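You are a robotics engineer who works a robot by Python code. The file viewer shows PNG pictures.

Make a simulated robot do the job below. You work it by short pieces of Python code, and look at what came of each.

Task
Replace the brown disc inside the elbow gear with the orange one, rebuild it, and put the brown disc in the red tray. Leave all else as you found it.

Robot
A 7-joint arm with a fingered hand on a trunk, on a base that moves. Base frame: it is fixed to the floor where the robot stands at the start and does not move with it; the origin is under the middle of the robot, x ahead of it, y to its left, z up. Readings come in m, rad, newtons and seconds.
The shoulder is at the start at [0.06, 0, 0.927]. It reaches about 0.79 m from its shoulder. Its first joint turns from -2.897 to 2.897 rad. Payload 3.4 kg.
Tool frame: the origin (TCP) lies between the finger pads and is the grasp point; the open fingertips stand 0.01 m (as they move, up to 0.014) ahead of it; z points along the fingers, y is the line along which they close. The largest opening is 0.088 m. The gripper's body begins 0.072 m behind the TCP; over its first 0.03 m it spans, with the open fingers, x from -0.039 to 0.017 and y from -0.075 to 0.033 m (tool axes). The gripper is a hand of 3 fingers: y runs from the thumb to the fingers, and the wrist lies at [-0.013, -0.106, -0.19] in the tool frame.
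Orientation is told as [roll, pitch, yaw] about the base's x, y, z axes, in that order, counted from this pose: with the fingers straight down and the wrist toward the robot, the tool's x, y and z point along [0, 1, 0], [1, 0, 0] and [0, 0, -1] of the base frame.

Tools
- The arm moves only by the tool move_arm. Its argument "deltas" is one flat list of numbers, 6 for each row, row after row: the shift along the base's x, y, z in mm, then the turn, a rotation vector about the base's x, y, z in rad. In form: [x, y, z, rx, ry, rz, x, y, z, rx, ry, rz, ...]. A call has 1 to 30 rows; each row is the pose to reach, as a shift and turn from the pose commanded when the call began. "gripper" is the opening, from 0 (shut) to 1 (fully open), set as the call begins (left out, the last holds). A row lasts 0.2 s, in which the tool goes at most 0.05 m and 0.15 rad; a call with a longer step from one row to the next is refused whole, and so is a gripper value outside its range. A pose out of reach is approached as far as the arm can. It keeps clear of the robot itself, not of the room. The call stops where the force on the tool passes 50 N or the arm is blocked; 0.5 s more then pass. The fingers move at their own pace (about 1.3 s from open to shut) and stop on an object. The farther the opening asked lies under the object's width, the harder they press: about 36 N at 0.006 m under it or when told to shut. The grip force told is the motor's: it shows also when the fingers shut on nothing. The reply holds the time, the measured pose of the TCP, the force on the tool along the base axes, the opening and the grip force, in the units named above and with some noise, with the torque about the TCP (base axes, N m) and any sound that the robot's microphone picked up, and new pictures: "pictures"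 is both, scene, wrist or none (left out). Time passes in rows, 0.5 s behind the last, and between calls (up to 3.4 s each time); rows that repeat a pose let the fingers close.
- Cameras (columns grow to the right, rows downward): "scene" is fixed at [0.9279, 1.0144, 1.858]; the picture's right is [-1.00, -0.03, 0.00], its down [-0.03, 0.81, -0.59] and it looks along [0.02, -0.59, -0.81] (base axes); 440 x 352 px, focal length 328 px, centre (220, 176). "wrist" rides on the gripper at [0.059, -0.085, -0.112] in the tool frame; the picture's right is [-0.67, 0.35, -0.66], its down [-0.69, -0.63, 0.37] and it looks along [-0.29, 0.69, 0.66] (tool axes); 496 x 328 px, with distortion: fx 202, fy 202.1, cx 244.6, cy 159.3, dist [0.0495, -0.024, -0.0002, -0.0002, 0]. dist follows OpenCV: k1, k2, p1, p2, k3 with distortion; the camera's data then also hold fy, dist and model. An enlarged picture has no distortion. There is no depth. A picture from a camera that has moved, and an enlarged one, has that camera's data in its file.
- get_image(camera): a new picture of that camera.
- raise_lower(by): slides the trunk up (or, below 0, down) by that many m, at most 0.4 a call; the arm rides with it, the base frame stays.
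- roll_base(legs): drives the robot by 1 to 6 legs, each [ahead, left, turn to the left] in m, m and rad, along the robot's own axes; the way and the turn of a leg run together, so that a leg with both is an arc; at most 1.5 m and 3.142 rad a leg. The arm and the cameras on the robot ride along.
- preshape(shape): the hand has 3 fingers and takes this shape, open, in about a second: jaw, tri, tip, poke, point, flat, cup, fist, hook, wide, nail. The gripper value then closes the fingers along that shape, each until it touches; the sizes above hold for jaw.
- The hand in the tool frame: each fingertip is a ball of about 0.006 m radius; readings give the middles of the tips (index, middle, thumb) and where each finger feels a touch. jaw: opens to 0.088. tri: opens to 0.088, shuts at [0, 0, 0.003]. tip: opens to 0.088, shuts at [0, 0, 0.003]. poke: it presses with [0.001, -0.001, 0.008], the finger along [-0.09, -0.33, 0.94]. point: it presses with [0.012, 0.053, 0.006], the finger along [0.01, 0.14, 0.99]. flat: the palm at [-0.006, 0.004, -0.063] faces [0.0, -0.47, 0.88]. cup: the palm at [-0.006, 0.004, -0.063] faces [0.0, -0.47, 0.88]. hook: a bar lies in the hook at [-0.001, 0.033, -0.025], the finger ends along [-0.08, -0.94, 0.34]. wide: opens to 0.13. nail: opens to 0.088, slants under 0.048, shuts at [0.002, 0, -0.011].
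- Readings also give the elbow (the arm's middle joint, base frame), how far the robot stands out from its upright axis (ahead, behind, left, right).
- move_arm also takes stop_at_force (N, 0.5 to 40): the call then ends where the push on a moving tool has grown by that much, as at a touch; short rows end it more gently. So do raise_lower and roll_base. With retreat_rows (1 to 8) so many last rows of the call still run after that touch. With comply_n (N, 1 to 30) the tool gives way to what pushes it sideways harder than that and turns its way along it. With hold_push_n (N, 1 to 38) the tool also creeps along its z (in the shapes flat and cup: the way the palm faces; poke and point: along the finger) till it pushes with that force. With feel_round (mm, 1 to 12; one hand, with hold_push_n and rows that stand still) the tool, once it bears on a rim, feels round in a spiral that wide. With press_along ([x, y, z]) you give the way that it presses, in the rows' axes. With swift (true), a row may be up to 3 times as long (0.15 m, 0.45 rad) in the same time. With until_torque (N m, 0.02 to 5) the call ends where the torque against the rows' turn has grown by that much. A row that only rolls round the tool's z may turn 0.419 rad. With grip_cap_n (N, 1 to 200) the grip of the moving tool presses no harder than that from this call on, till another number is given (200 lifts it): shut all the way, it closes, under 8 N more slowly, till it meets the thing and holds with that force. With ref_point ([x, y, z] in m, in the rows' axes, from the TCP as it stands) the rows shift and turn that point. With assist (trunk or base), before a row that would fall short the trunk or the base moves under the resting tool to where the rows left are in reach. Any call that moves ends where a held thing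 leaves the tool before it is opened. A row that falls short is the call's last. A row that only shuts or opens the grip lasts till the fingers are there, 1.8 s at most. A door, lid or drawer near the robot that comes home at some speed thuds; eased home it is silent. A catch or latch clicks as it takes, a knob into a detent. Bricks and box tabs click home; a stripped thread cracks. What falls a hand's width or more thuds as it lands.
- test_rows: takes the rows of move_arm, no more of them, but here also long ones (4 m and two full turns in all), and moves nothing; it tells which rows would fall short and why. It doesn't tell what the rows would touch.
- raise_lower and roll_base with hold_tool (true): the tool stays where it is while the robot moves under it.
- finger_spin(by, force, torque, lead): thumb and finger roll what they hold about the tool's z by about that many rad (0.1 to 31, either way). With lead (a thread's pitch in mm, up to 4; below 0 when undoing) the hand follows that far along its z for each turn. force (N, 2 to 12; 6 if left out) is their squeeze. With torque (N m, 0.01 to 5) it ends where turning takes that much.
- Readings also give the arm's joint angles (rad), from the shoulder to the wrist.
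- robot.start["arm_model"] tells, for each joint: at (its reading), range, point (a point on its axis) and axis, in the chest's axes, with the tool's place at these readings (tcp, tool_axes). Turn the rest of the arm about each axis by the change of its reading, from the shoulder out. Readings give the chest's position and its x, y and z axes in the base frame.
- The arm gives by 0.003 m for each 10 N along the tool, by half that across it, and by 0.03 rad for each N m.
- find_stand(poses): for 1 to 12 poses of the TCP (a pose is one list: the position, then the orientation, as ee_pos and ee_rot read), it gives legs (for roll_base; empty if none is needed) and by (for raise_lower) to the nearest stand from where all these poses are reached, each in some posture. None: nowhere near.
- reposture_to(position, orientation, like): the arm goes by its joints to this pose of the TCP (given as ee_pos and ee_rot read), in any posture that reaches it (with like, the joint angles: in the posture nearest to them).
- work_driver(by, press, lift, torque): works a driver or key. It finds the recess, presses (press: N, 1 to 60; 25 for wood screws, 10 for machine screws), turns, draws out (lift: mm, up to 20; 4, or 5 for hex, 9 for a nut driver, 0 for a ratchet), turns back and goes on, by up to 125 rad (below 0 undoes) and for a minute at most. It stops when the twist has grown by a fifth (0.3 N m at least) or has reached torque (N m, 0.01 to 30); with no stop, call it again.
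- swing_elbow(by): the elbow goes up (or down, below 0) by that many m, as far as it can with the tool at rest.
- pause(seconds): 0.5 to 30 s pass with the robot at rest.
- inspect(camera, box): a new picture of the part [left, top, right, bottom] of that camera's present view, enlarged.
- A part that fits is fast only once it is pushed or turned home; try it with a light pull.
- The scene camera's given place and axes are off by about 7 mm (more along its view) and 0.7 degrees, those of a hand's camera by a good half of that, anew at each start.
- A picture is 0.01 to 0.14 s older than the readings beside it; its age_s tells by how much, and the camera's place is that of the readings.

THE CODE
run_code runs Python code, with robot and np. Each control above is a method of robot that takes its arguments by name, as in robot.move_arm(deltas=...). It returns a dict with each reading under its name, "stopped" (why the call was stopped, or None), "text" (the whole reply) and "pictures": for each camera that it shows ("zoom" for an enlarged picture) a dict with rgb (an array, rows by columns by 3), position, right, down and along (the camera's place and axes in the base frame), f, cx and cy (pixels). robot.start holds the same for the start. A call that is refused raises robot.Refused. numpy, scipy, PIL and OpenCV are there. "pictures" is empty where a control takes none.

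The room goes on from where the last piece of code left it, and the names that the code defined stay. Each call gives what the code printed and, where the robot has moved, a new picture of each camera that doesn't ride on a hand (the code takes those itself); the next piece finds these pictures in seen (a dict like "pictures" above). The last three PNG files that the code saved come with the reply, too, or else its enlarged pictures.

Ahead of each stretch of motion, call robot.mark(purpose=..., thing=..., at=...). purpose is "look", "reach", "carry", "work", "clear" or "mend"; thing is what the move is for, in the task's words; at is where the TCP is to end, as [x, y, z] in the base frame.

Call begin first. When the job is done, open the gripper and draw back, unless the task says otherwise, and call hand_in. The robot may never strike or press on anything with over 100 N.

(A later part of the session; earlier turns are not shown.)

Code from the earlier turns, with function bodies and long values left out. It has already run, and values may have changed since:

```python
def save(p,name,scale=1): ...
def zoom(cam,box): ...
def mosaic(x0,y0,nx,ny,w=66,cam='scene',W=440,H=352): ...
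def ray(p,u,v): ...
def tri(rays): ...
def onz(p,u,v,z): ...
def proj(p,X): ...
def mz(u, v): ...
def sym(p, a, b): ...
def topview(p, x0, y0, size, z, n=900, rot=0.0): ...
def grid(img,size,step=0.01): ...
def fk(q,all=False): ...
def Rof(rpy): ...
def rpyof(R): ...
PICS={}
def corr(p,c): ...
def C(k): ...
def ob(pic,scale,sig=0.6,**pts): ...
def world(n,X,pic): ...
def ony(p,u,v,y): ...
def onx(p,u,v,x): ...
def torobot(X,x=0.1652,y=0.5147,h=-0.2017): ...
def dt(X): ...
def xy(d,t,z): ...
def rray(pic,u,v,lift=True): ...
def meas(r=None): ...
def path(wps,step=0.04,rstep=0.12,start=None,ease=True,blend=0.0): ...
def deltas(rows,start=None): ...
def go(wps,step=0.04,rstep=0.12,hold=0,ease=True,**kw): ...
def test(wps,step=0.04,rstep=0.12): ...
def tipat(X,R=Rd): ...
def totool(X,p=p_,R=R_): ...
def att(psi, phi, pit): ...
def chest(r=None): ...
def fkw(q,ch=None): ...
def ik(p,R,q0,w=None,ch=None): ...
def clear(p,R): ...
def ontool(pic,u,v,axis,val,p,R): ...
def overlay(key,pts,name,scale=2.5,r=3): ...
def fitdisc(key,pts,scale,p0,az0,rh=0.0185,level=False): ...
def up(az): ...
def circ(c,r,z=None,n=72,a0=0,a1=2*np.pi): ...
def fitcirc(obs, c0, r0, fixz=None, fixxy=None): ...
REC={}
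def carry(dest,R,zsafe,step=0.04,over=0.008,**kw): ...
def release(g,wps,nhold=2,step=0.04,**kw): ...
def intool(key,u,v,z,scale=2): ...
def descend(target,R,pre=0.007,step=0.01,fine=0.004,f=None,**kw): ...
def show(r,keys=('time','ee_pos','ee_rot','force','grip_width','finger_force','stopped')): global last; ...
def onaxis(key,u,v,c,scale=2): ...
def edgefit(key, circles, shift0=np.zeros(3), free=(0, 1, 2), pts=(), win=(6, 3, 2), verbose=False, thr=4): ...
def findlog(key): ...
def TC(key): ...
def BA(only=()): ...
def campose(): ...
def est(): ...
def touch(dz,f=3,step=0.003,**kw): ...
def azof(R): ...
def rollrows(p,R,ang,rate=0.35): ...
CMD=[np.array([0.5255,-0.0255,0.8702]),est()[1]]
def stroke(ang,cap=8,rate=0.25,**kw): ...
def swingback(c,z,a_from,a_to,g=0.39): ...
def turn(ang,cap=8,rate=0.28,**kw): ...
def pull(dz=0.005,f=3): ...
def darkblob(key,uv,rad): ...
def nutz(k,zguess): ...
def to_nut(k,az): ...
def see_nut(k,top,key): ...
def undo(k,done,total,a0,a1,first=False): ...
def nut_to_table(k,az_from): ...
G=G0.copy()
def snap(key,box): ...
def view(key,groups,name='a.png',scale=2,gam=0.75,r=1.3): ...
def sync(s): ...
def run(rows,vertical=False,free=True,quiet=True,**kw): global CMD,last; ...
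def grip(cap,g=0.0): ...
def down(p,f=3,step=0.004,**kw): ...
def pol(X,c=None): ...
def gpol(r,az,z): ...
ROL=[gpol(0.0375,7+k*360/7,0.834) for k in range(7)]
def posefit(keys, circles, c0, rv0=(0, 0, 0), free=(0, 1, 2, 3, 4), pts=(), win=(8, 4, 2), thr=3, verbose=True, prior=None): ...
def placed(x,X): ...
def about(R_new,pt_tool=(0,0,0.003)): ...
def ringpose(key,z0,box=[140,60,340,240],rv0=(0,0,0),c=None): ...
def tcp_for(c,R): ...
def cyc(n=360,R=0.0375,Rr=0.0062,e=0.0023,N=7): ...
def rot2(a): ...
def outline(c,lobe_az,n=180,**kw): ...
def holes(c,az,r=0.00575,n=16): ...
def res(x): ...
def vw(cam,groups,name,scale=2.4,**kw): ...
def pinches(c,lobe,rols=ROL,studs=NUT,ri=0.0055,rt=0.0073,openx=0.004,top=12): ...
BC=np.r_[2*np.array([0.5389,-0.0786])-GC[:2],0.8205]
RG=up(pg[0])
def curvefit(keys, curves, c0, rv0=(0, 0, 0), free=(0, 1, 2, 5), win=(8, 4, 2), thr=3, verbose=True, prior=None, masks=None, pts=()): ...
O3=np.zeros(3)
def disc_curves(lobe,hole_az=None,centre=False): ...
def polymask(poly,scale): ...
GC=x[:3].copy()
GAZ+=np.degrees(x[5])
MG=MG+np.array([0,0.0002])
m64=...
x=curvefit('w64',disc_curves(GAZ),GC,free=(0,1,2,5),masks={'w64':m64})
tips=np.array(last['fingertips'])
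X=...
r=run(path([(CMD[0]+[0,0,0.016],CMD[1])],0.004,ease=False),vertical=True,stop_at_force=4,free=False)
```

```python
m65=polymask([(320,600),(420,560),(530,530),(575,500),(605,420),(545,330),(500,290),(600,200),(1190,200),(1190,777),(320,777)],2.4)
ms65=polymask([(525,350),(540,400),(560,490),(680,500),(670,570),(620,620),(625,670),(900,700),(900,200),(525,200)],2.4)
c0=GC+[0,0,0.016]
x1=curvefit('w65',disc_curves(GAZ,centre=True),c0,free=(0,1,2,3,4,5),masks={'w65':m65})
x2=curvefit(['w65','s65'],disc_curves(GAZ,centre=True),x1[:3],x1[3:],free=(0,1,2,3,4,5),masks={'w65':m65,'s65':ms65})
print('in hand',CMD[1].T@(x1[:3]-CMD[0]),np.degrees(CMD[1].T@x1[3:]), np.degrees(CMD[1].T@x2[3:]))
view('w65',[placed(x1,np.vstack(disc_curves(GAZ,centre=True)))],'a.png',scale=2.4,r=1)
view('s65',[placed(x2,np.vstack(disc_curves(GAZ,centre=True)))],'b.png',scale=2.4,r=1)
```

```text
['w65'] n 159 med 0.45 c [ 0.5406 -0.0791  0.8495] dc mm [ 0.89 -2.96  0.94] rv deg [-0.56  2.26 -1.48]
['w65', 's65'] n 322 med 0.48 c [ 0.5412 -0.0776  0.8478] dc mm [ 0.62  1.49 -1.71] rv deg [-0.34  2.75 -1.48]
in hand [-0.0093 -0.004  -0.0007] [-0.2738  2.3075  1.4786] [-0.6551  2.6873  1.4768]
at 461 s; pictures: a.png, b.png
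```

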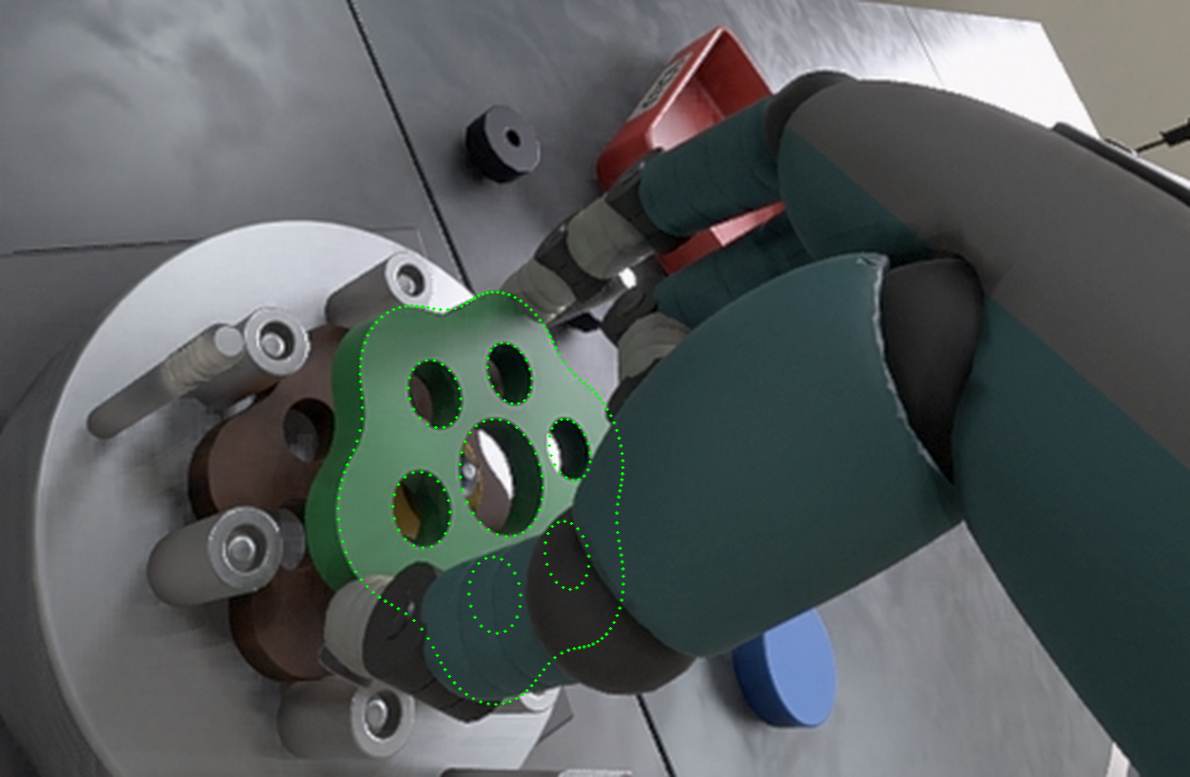

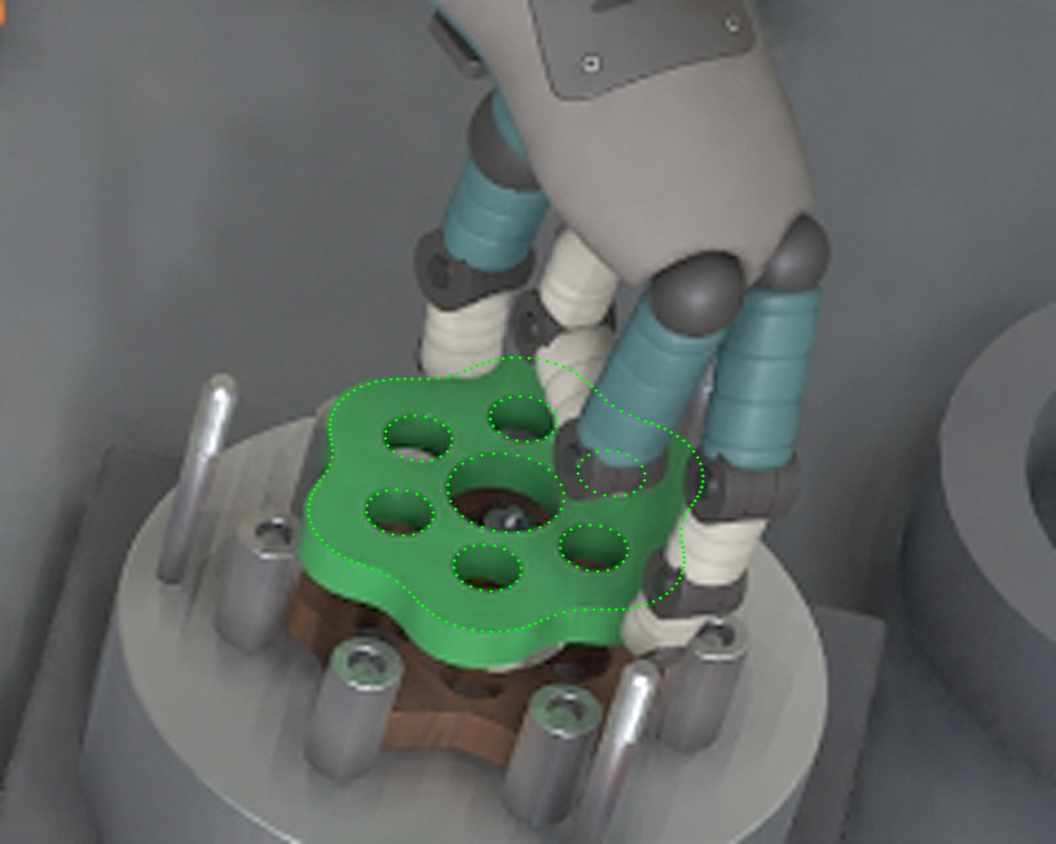

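```python
dest=xy(0.545,-0.125,0.7715)
r=carry(dest,RG,0.880,step=0.035,over=0.008)
r=touch(0.011,f=2.5,step=0.003,free=False)
REC['green_table']=[CMD[0].copy(),CMD[1].copy()]
print(r['text'])
snap('w66',[170,100,370,280]); view('w66',[],'a.png',scale=2.4)
PICS['s66']=zoom('scene',[290,80,345,128]); save(PICS['s66'],'b.png',2.4)
```

```text
t 462.9 F [0.0, 0.4, -0.3] w 0.0562 f 10.1 at [ 0.5129 -0.2294  0.7814] dev [3.1 0.3 1.9]  []
  t 464.6 F [-0.1, 0.6, -0.3] w 0.0588 f 9.7 at [ 0.5118 -0.2294  0.7698] dev [1.3 0.2 0.8] STOP stopped in row 4: the force on the tool changed by as much as was aske []
time: 464.6
ee_pos: [0.5111, -0.2306, 0.7689]
ee_rot: [0.002, 0.001, 1.934]
force: [-0.1, 0.6, -0.3]
torque: [0.05, 0.04, 0.02]
grip_width: 0.0588
finger_force: 9.7
shape: tip
fingertips: [[0.0006, 0.034, 0.0043], [-0.0078, -0.0022, -0.049], [0.0015, -0.0357, 0.003]]
touch: [[-0.0007, 0.0329, 0.0035], -, [0.0009, -0.0305, 0.0033]]
joint angles: [0.08, 1.302, -0.536, 0.838, -2.265, -1.696, 0.452]
elbow: [0.3275, -0.1487, 1.0707]
joints allow a turn about the tool's z of: [5.411, -3.665]
trunk travel left (down, up): [-0.503, 0.087]
robot x, y, heading: [0.0247, -0.0588, -0.19]
stands out: [0.637, 0.261, 0.269, 0.266]
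chest position: [0.022, -0.052, 1.0308]
chest axes: [[0.9822, -0.1877, -0.0001], [0.1877, 0.9822, -0.0003], [0.0001, 0.0002, 1.0]]
stops so far: 1, the hardest at 76 N
stopped in row 4: the force on the tool changed by as much as was asked; the commanded pose now lies on the row's line, as far along as the tool got
at 465 s; pictures: scene, a.png, b.png
```

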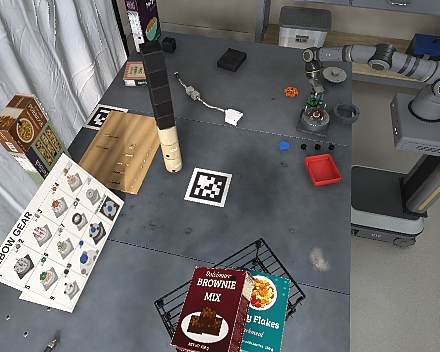

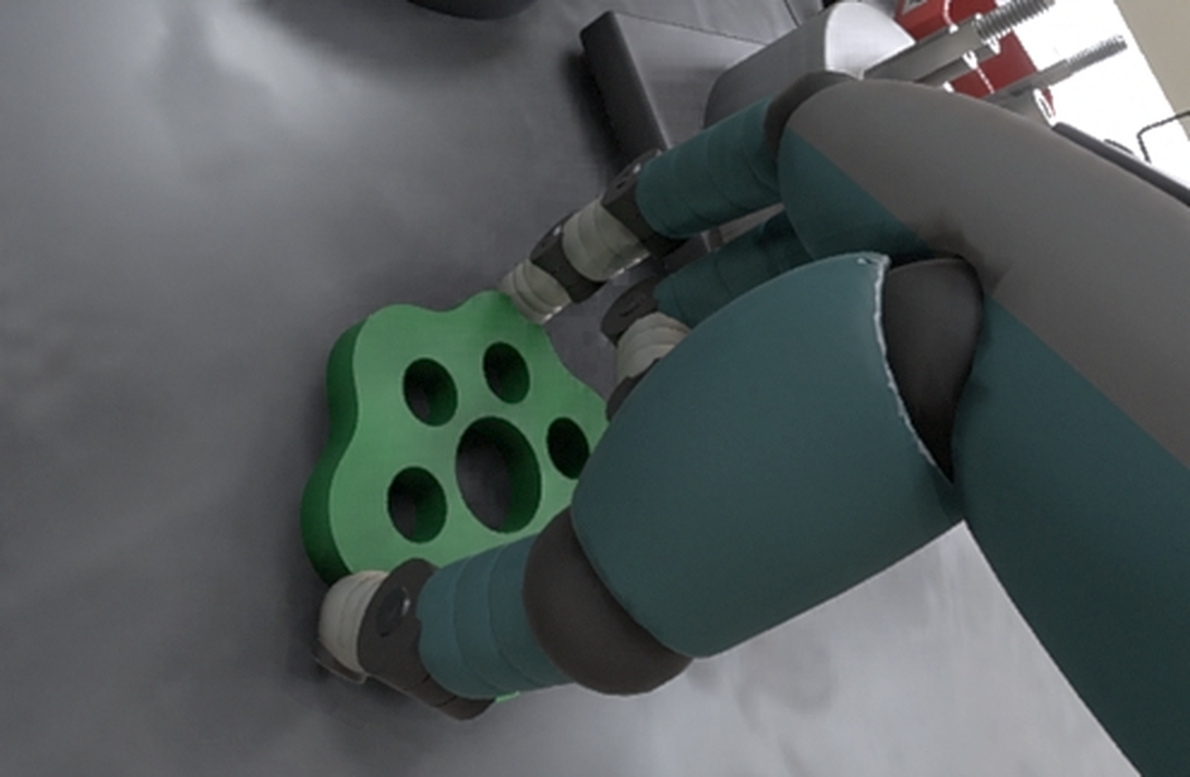

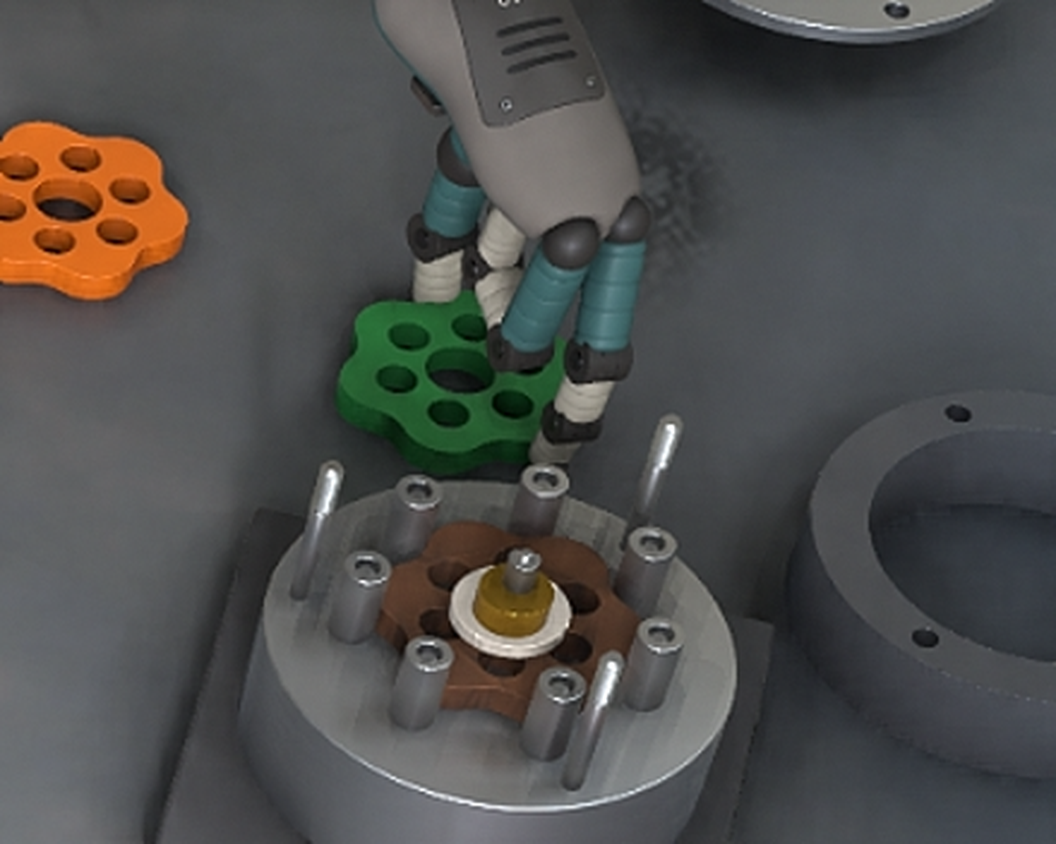

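```python
PICS['s67']=zoom('scene',[303,103,331,127])
cam0=np.r_[0.5396,-0.0763,0.8326]
xb=curvefit('s67',disc_curves(GAZ+30,GAZ),np.r_[BC[:2],0.8205],free=(0,1,5),masks={'s67':polymask([(330,330),(640,330),(640,620),(330,620)],2.4)})
print(pol(xb[:3]),GAZ+np.degrees(xb[5]))
view('s67',[placed(xb,np.vstack(disc_curves(GAZ+30,GAZ))),circ(cam0,0.0093,n=30),circ(np.r_[G[:2],0.8246],0.015,n=40)],'a.png',scale=2.4,r=1)
view('s67',[],'b.png',scale=2.4)
```

```text
['s67'] n 114 med 0.7 c [ 0.5376 -0.0805  0.8205] dc mm [-0.39  0.21  0.  ] rv deg [0.   0.   1.61]
(np.float64(2.0), np.float64(250.6)) 27.6083744500042
at 465 s; pictures: a.png, b.png
```

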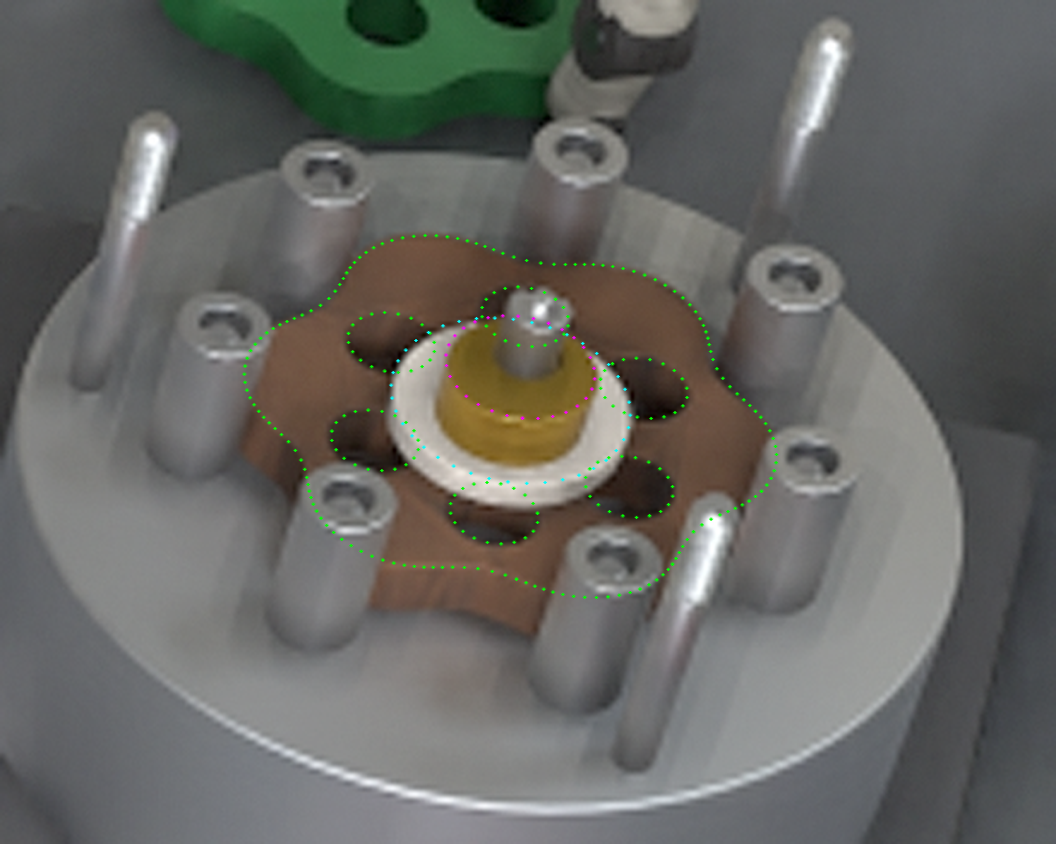

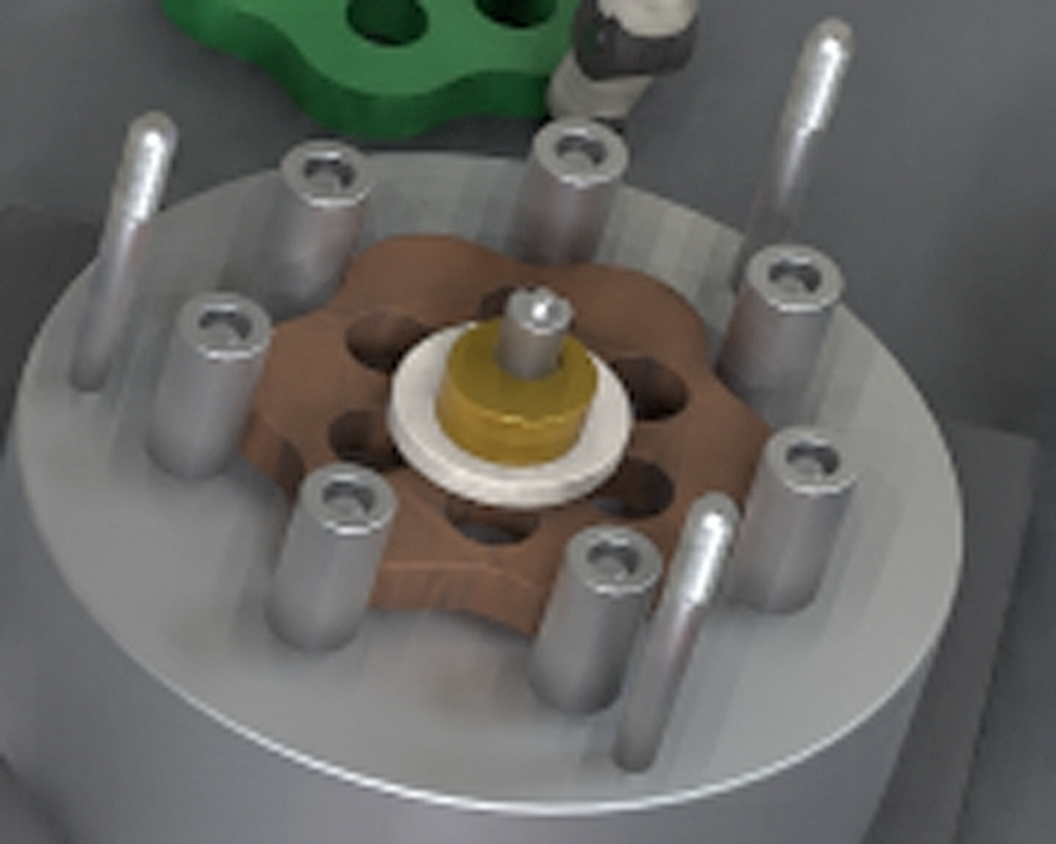

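```python
BC=xb[:3].copy(); BAZ=GAZ+np.degrees(xb[5])
p0=CMD[0].copy()
robot.mark(purpose='clear',thing='green disc of the elbow gear',at=list(p0+[0,0,0.03]))
r=release(0.78,[(p0+[0,0,0.03],CMD[1])],nhold=2,step=0.03)
RC=up(96.7)
robot.mark(purpose='reach',thing='brass cam of the elbow gear',at=[*cam0[:2],0.834])
v=cam0-p0; v[2]=0
r=go([(np.r_[(p0+v*0.15)[:2],0.85],CMD[1]),(np.r_[(p0+v*0.45)[:2],0.875],up(110)),(np.r_[(p0+v*0.88)[:2],0.874],RC),(np.r_[cam0[:2],0.853],RC)],step=0.035,gripper=0.32)
snap('w68',[190,130,330,250])
model=[placed(np.r_[BC,0,0,0],np.vstack(disc_curves(BAZ+30,BAZ))),circ(cam0,0.0093,n=30),circ(np.r_[G[:2],0.8246],0.015,n=40),np.vstack([circ(np.r_[r_[:2],0.834],0.0058,n=12) for r_ in ROL])]
view('w68',model,'a.png',scale=2.4,r=1); view('w68',[],'b.png',scale=2.4)
print(last['fingertips'])
```

```text
t 466.8 F [0.2, 0.3, -0.3] w 0.0691 f 0.0 at [ 0.5115 -0.2301  0.7992] dev [ 1.  -0.4 -0.6]  []
  t 468.9 F [0.2, -0.3, 0.8] w 0.0291 f 0.1 at [ 0.5393 -0.0763  0.8525] dev [-0.3 -0.  -0.5]  []
[[-0.0003, 0.0201, 0.0035], [-0.0069, -0.0031, -0.0385], [0.0, -0.0205, 0.0019]]
at 469 s; pictures: scene, a.png, b.png
```

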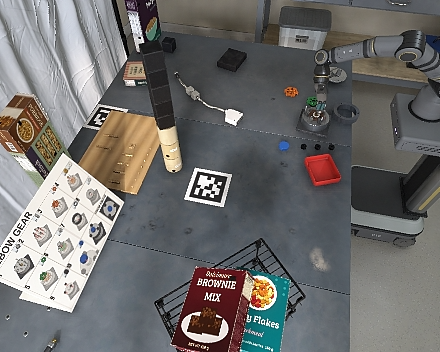

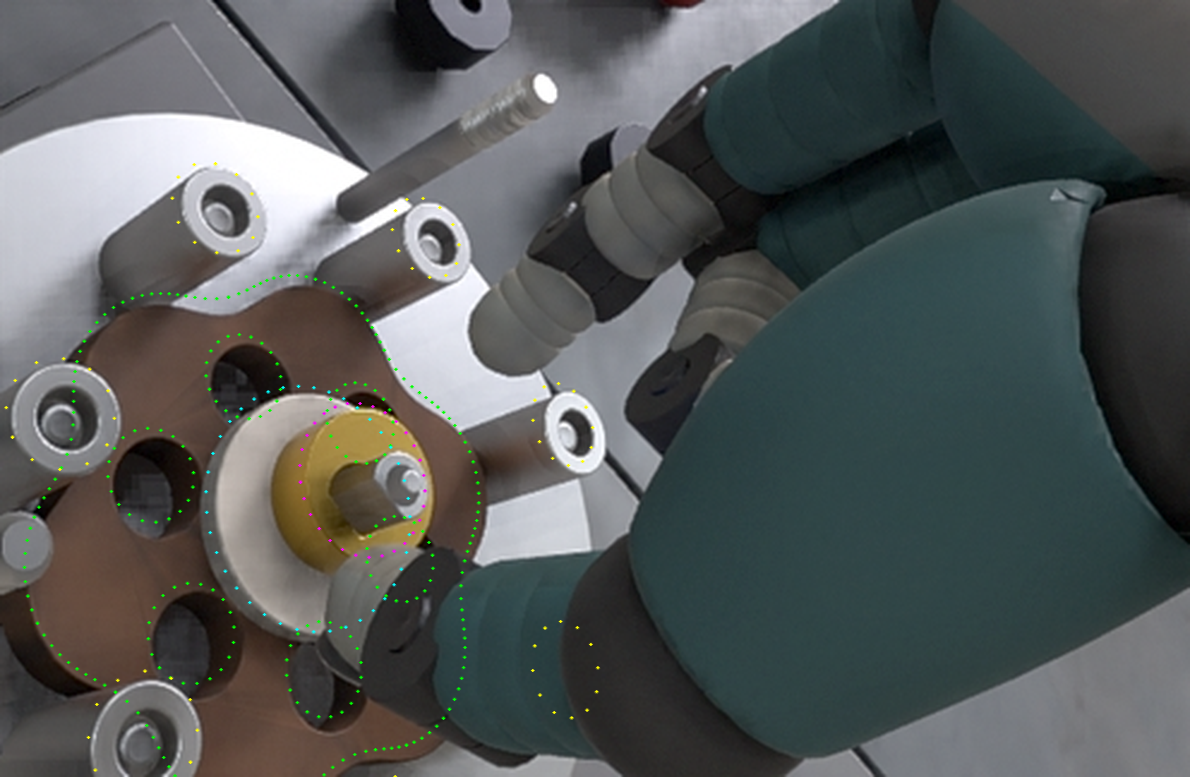

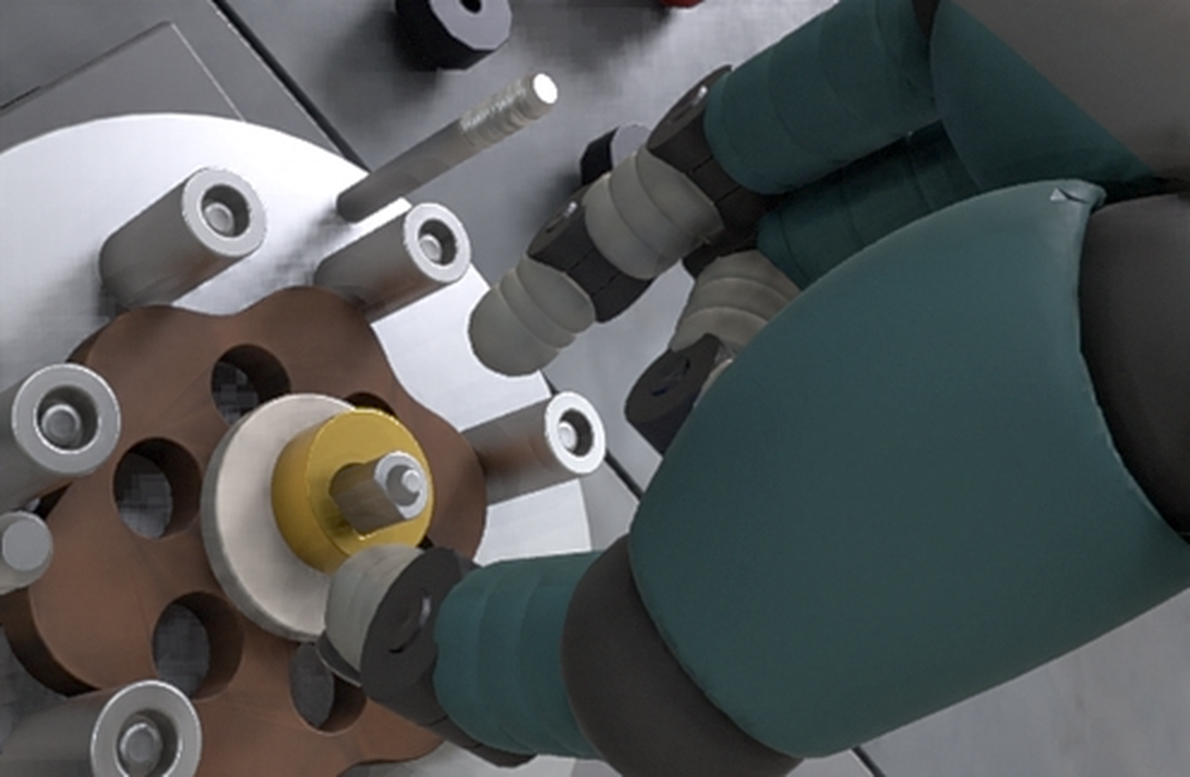

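```python
m68=polymask([(315,600),(350,545),(440,535),(600,545),(1190,545),(1190,777),(440,777),(360,700),(315,660)],2.4)
wash=np.r_[G[:2],0.8246]
hidden=polymask([(200,500),(230,420),(300,388),(400,400),(440,470),(430,545),(330,645),(230,600)],2.4)
cv_=[c_+BC for c_ in disc_curves(BAZ+30,BAZ)]
x=curvefit('w68',[c_-BC for c_ in cv_],BC,free=(0,1,2,5),masks={'w68':lambda uv:m68(uv) and hidden(uv)})
xr=curvefit('w68',[circ(np.r_[r_[:2],0.834]-BC,0.0058,n=24) for r_ in ROL[1:6]],BC,free=(0,1,2),masks={'w68':m68})
xc=curvefit('w68',[circ(O3,0.0093,n=40)],cam0,free=(0,1),masks={'w68':m68})
snap('w69',[205,180,265,220]); view('w69',[],'b.png',scale=2)
view('w68',[placed(x,np.vstack(disc_curves(BAZ+30,BAZ))),circ(xc[:3],0.0093,n=30),circ(wash+x[:3]-BC,0.015,n=40)],'a.png',scale=2.4,r=1)
```

```text
['w68'] n 128 med 0.54 c [ 0.5387 -0.0819  0.8215] dc mm [ 1.07 -1.42  0.98] rv deg [ 0.    0.   -0.69]
['w68'] n 74 med 0.58 c [ 0.5381 -0.0814  0.8221] dc mm [ 0.47 -0.93  1.63] rv deg [0. 0. 0.]
['w68'] n 30 med 0.38 c [ 0.5407 -0.0762  0.8326] dc mm [1.07 0.12 0.  ] rv deg [0. 0. 0.]
at 469 s; pictures: b.png, a.png
```

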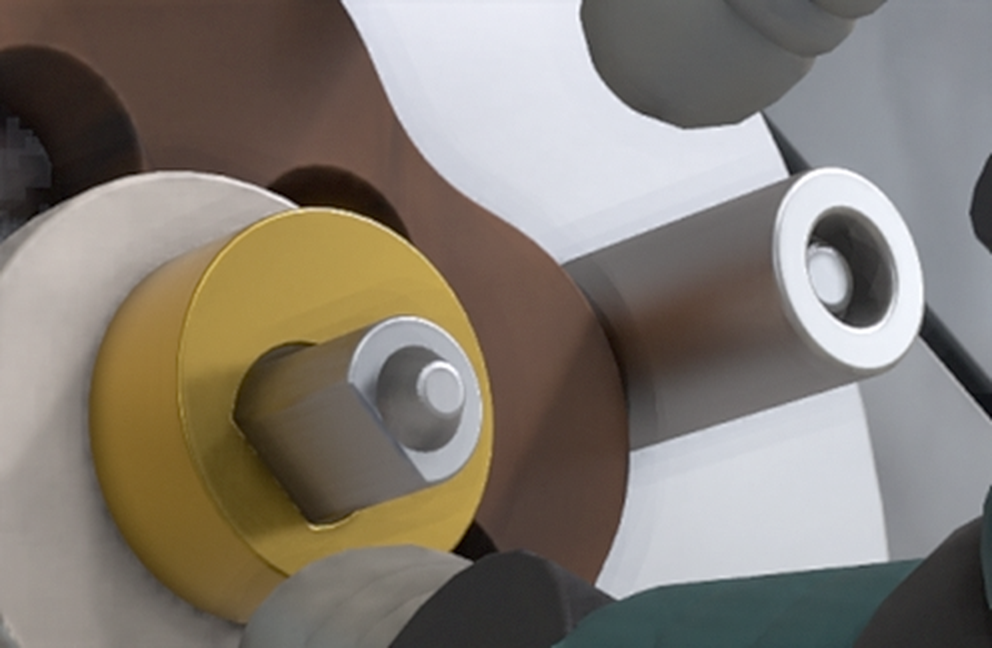

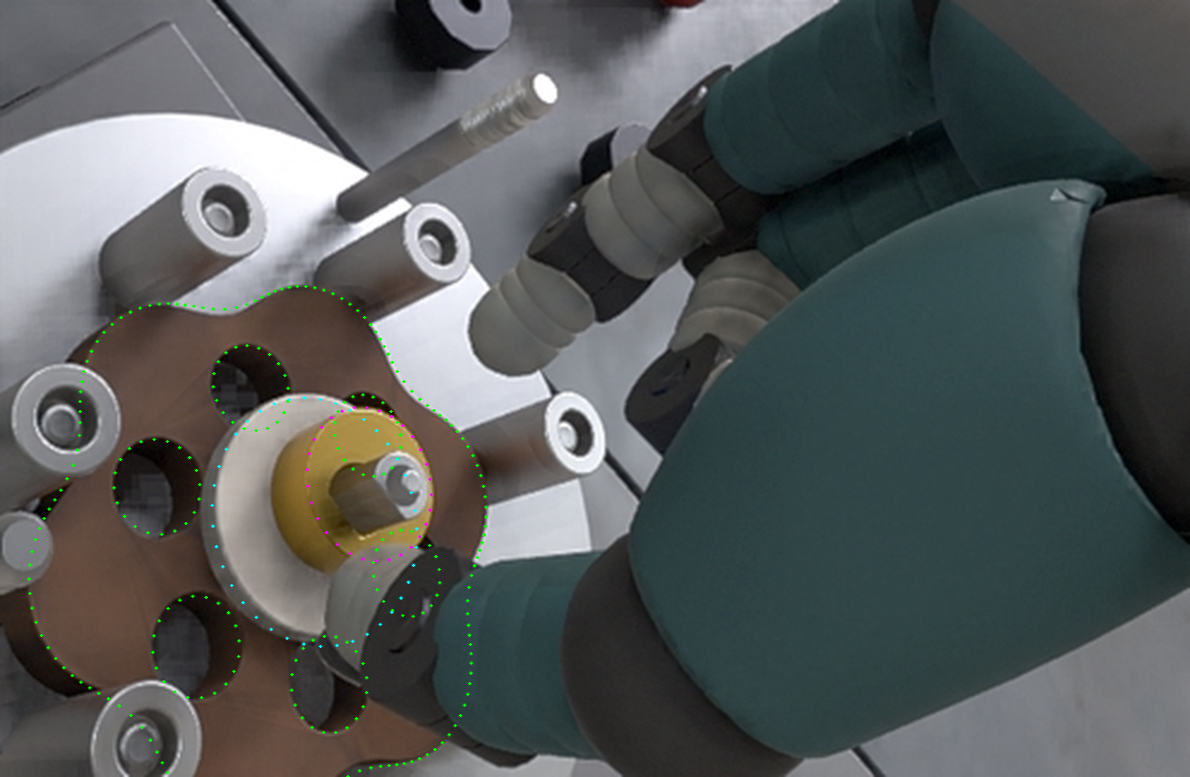

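```python
def flat_az(key,a,b,z,scale):
    A,B=[onz(C(key),u/scale,v/scale,z) for u,v in (a,b)]; n=np.cross(B-A,[0,0,1]); return pol(n,O3)[1],np.linalg.norm(A-B)*1000
print('shaft flat',flat_az('w69',(348,378),(424,484),0.839,2),'cam flat',flat_az('w69',(233,420),(312,525),0.8326,2))
print(fitcirc([('w69',2,[(352,360),(372,328),(405,315),(445,330),(472,370),(483,410),(475,450),(450,477)])],[*G[:2],0.839],0.004,fixz=0.839))
sync(np.array([0.00115,-0.0002,0.0004]))
r=run(path([(np.r_[cam0[:2],0.842],RC),(np.r_[cam0[:2],0.8305],RC)],0.004,ease=False),vertical=True,stop_at_force=1.5,gripper=0.285,free=False)
print(r['text'])
snap('w70',[190,130,330,250]); view('w70',model,'a.png',scale=2.4,r=1)
PICS['s70']=zoom('scene',[301,96,335,124]); save(PICS['s70'],'b.png',2.4)
```

```text
shaft flat (np.float64(262.0), np.float64(6.182186644906455)) cam flat (np.float64(263.3), np.float64(6.355469961399586))
(array([ 0.5411, -0.078 ,  0.839 ,  0.004 ]), np.float64(9.672236554427414e-05))
  t 470.6 F [0.5, 0.8, 0.3] w 0.0219 f 0.0 at [ 0.5412 -0.0768  0.8317] dev [ 1.6 -0.5  1.2]  []
time: 470.6
ee_pos: [0.5409, -0.077, 0.831]
ee_rot: [0.002, 0.001, 1.489]
force: [0.5, 0.8, 0.3]
torque: [-0.03, 0.01, 0.0]
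grip_width: 0.0219
finger_force: 0.0
shape: tip
fingertips: [[0.0003, 0.0192, 0.0039], [-0.0069, -0.0031, -0.0385], [0.0006, -0.0191, 0.0024]]
touch: [-, -, [-0.0001, -0.0159, 0.008]]
joint angles: [-0.309, 0.89, -0.548, 1.424, -2.046, -1.346, 0.859]
elbow: [0.3008, -0.0546, 1.1722]
joints allow a turn about the tool's z of: [1.571, -4.363]
trunk travel left (down, up): [-0.503, 0.087]
robot x, y, heading: [0.0247, -0.0588, -0.19]
stands out: [0.588, 0.261, 0.27, 0.266]
chest position: [0.022, -0.0517, 1.0309]
chest axes: [[0.9822, -0.1877, 0.0], [0.1877, 0.9822, -0.0006], [0.0001, 0.0006, 1.0]]
stops so far: 1, the hardest at 76 N
at 471 s; pictures: scene, a.png, b.png
```

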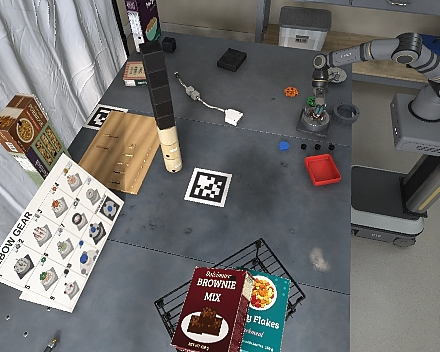

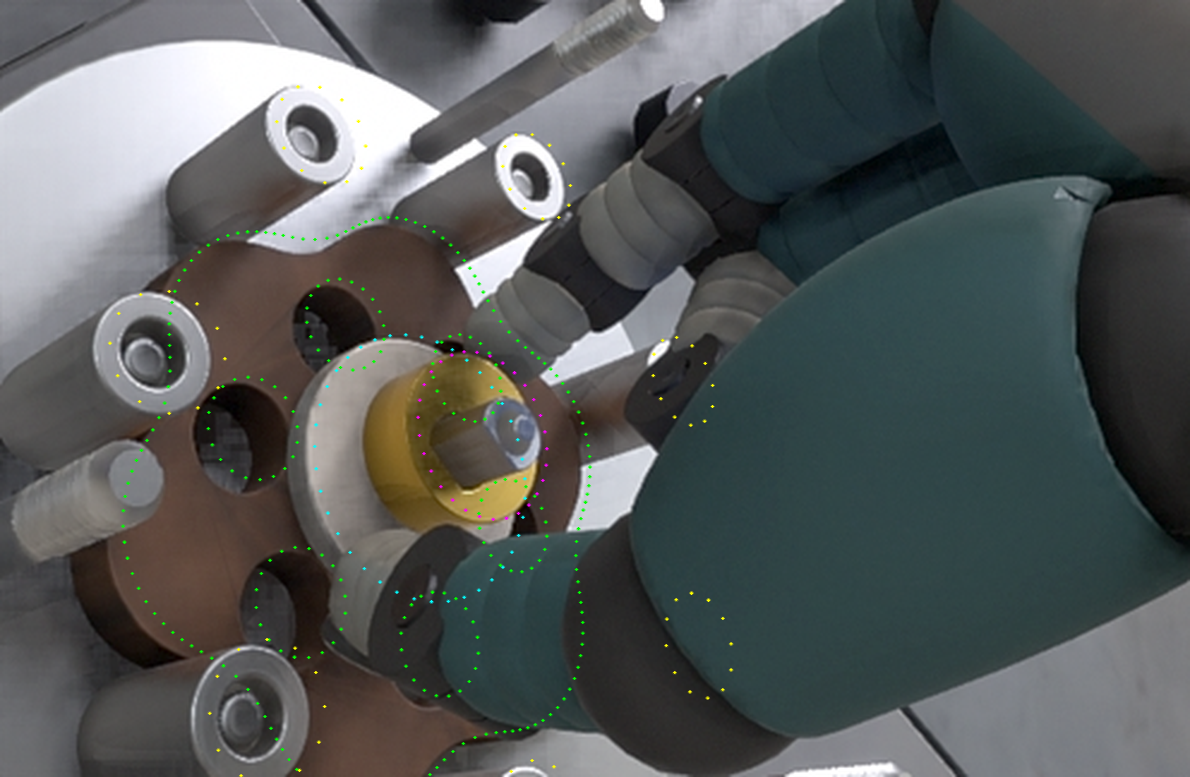

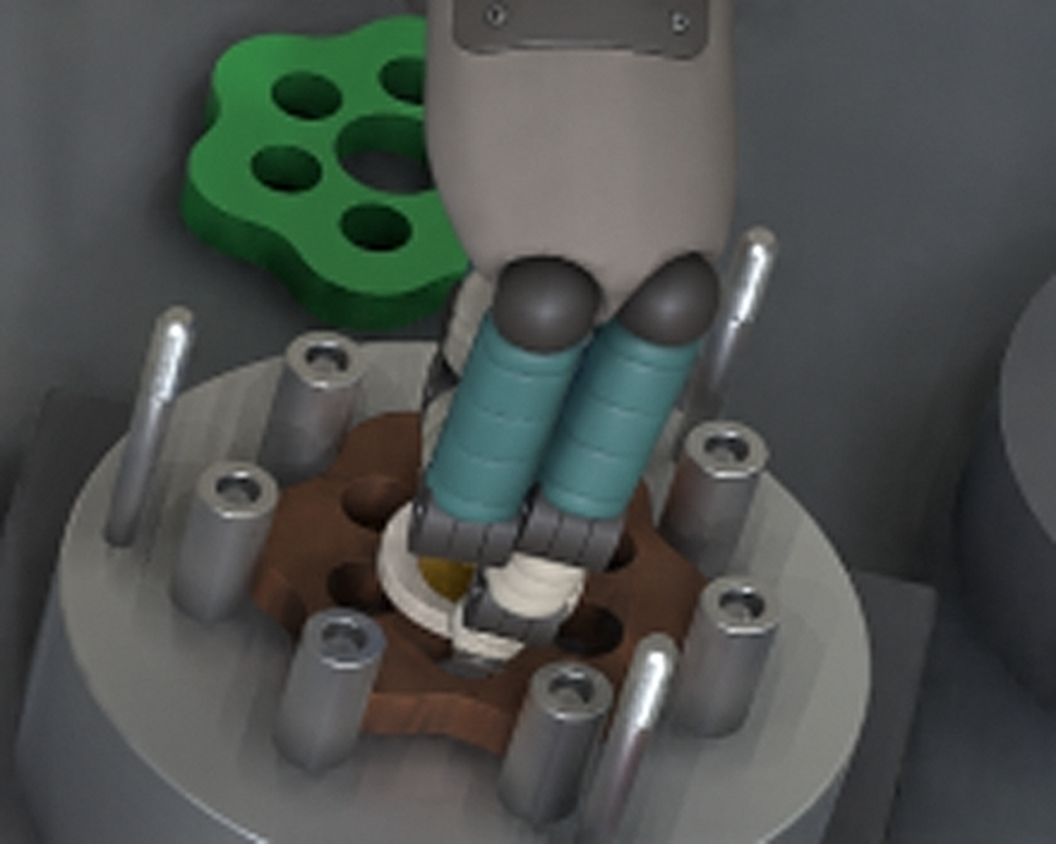

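```python
m70=polymask([(320,620),(345,540),(440,522),(600,530),(1190,530),(1190,777),(480,777),(400,700),(325,660)],2.4)
h70=polymask([(285,440),(320,365),(400,335),(460,330),(465,300),(560,330),(545,440),(520,540),(340,560),(300,510)],2.4)
x=curvefit('w70',disc_curves(BAZ+30,BAZ),BC+[0,0,-0.001],free=(0,1,2,5),masks={'w70':lambda uv:m70(uv) and h70(uv)})
xr=curvefit('w70',[circ(np.r_[r_[:2],0.834]-BC,0.0058,n=24) for r_ in ROL[2:6]],BC+[0,0,-0.001],free=(0,1,2),masks={'w70':m70})
for dz in (-0.001,-0.002):
    xc=curvefit('w70',[circ(O3,0.0093,n=40)],cam0+[0,0,dz],free=(0,1),masks={'w70':m70}); print('cam in tool',CMD[1].T@(xc[:3]-CMD[0])*1000)
view('w70',[placed(x,np.vstack(disc_curves(BAZ+30,BAZ))),circ(xc[:3],0.0093,n=30),circ(wash+x[:3]-BC,0.015,n=40)],'a.png',scale=2.4,r=1)
```

```text
['w70'] n 92 med 0.56 c [ 0.5375 -0.0812  0.819 ] dc mm [-0.15 -0.71 -0.47] rv deg [ 0.    0.   -0.41]
['w70'] n 82 med 0.55 c [ 0.5364 -0.0817  0.8208] dc mm [-1.25 -1.28  1.34] rv deg [0. 0. 0.]
['w70'] n 35 med 0.36 c [ 0.5391 -0.0767  0.8316] dc mm [-0.53 -0.38  0.  ] rv deg [0. 0. 0.]
cam in tool [ 0.5023 -0.4238 -1.1   ]
['w70'] n 35 med 0.55 c [ 0.5397 -0.0759  0.8306] dc mm [0.14 0.35 0.  ] rv deg [0. 0. 0.]
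cam in tool [-0.1152  0.361  -0.1   ]
at 471 s; pictures: a.png
```

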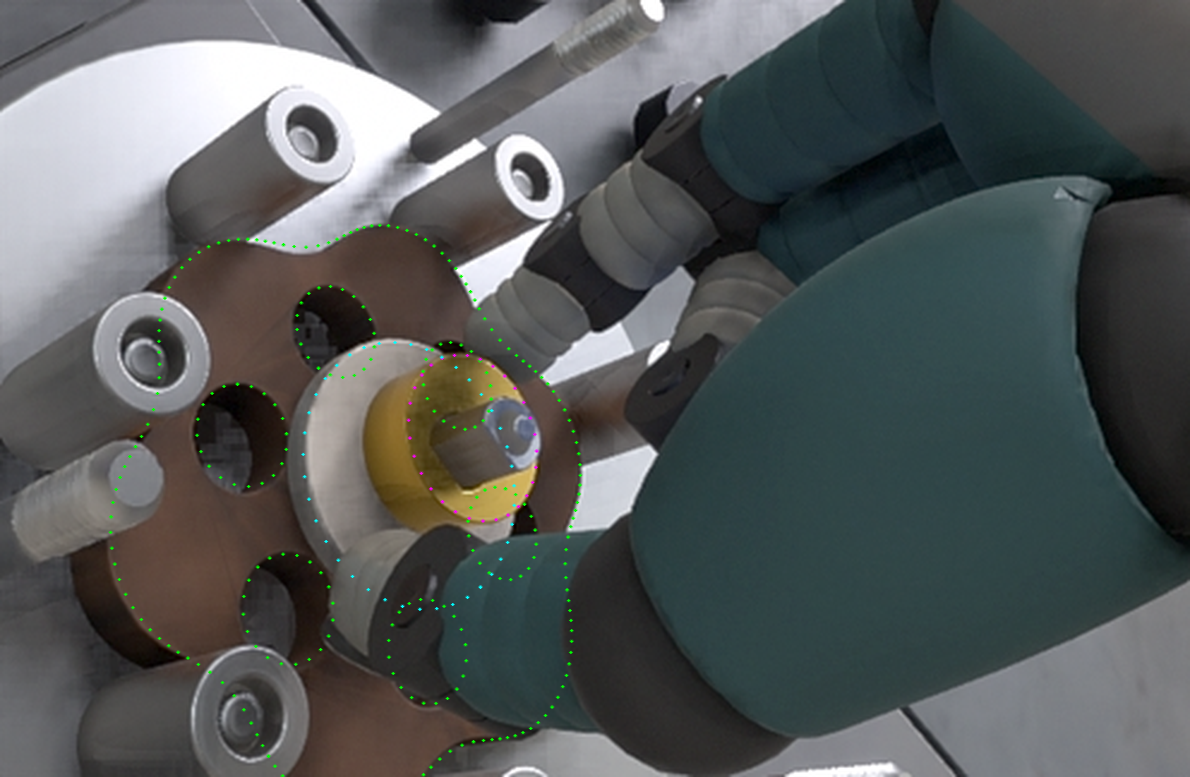

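```python
sync(np.array([0,0,-0.0016]))
r=grip(7)
REC['cam_grasp']=[CMD[0].copy(),CMD[1].copy()]
snap('w71',[205,165,288,220])
robot.mark(purpose='carry',thing='brass cam of the elbow gear',at=list(xy(0.635,-0.095,0.771)))
r=run(path([(CMD[0]+[0,0,0.021],CMD[1])],0.0035,ease=False),vertical=True,stop_at_force=3,free=False)
print(r['fingertips'],r.get('touch'))
snap('w72',[205,165,288,220]); view('w71',[],'a.png',scale=2); view('w72',[],'b.png',scale=2)
PICS['s72']=zoom('scene',[301,96,335,124]); save(PICS['s72'],'c.png',2.4)
```

```text
t 471.6 F [0.1, 0.6, 2.9] w 0.0118 f 6.5 at [ 0.5408 -0.0761  0.8322] dev [1.2 0.2 0.1]  ['mean force: [-0.22, -0.18, 2.25]']
    ['fingertips: [[0.0003, 0.0138, 0.0031], [-0.0073, -0.003, -0.0424], [0.0002, -0.0142, 0.0028]]', 'touch: [[0.0002, 0.0097, 0.0044], -, [0.0005, -0.0125, 0.0068]]']
  t 472.8 F [0.9, 1.3, -0.1] w 0.0106 f 7.1 at [ 0.5413 -0.0766  0.8339] dev [  1.7  -0.3 -19.2] STOP stopped in row 4: the force on the tool changed by as much as was aske []
[[0.0008, 0.0129, 0.0044], [-0.0072, -0.0015, -0.0496], [0.0002, -0.0132, 0.0032]] [[0.0013, 0.0096, 0.0037], None, [-0.0007, -0.0082, 0.0021]]
at 473 s; pictures: scene, a.png, b.png, c.png
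```

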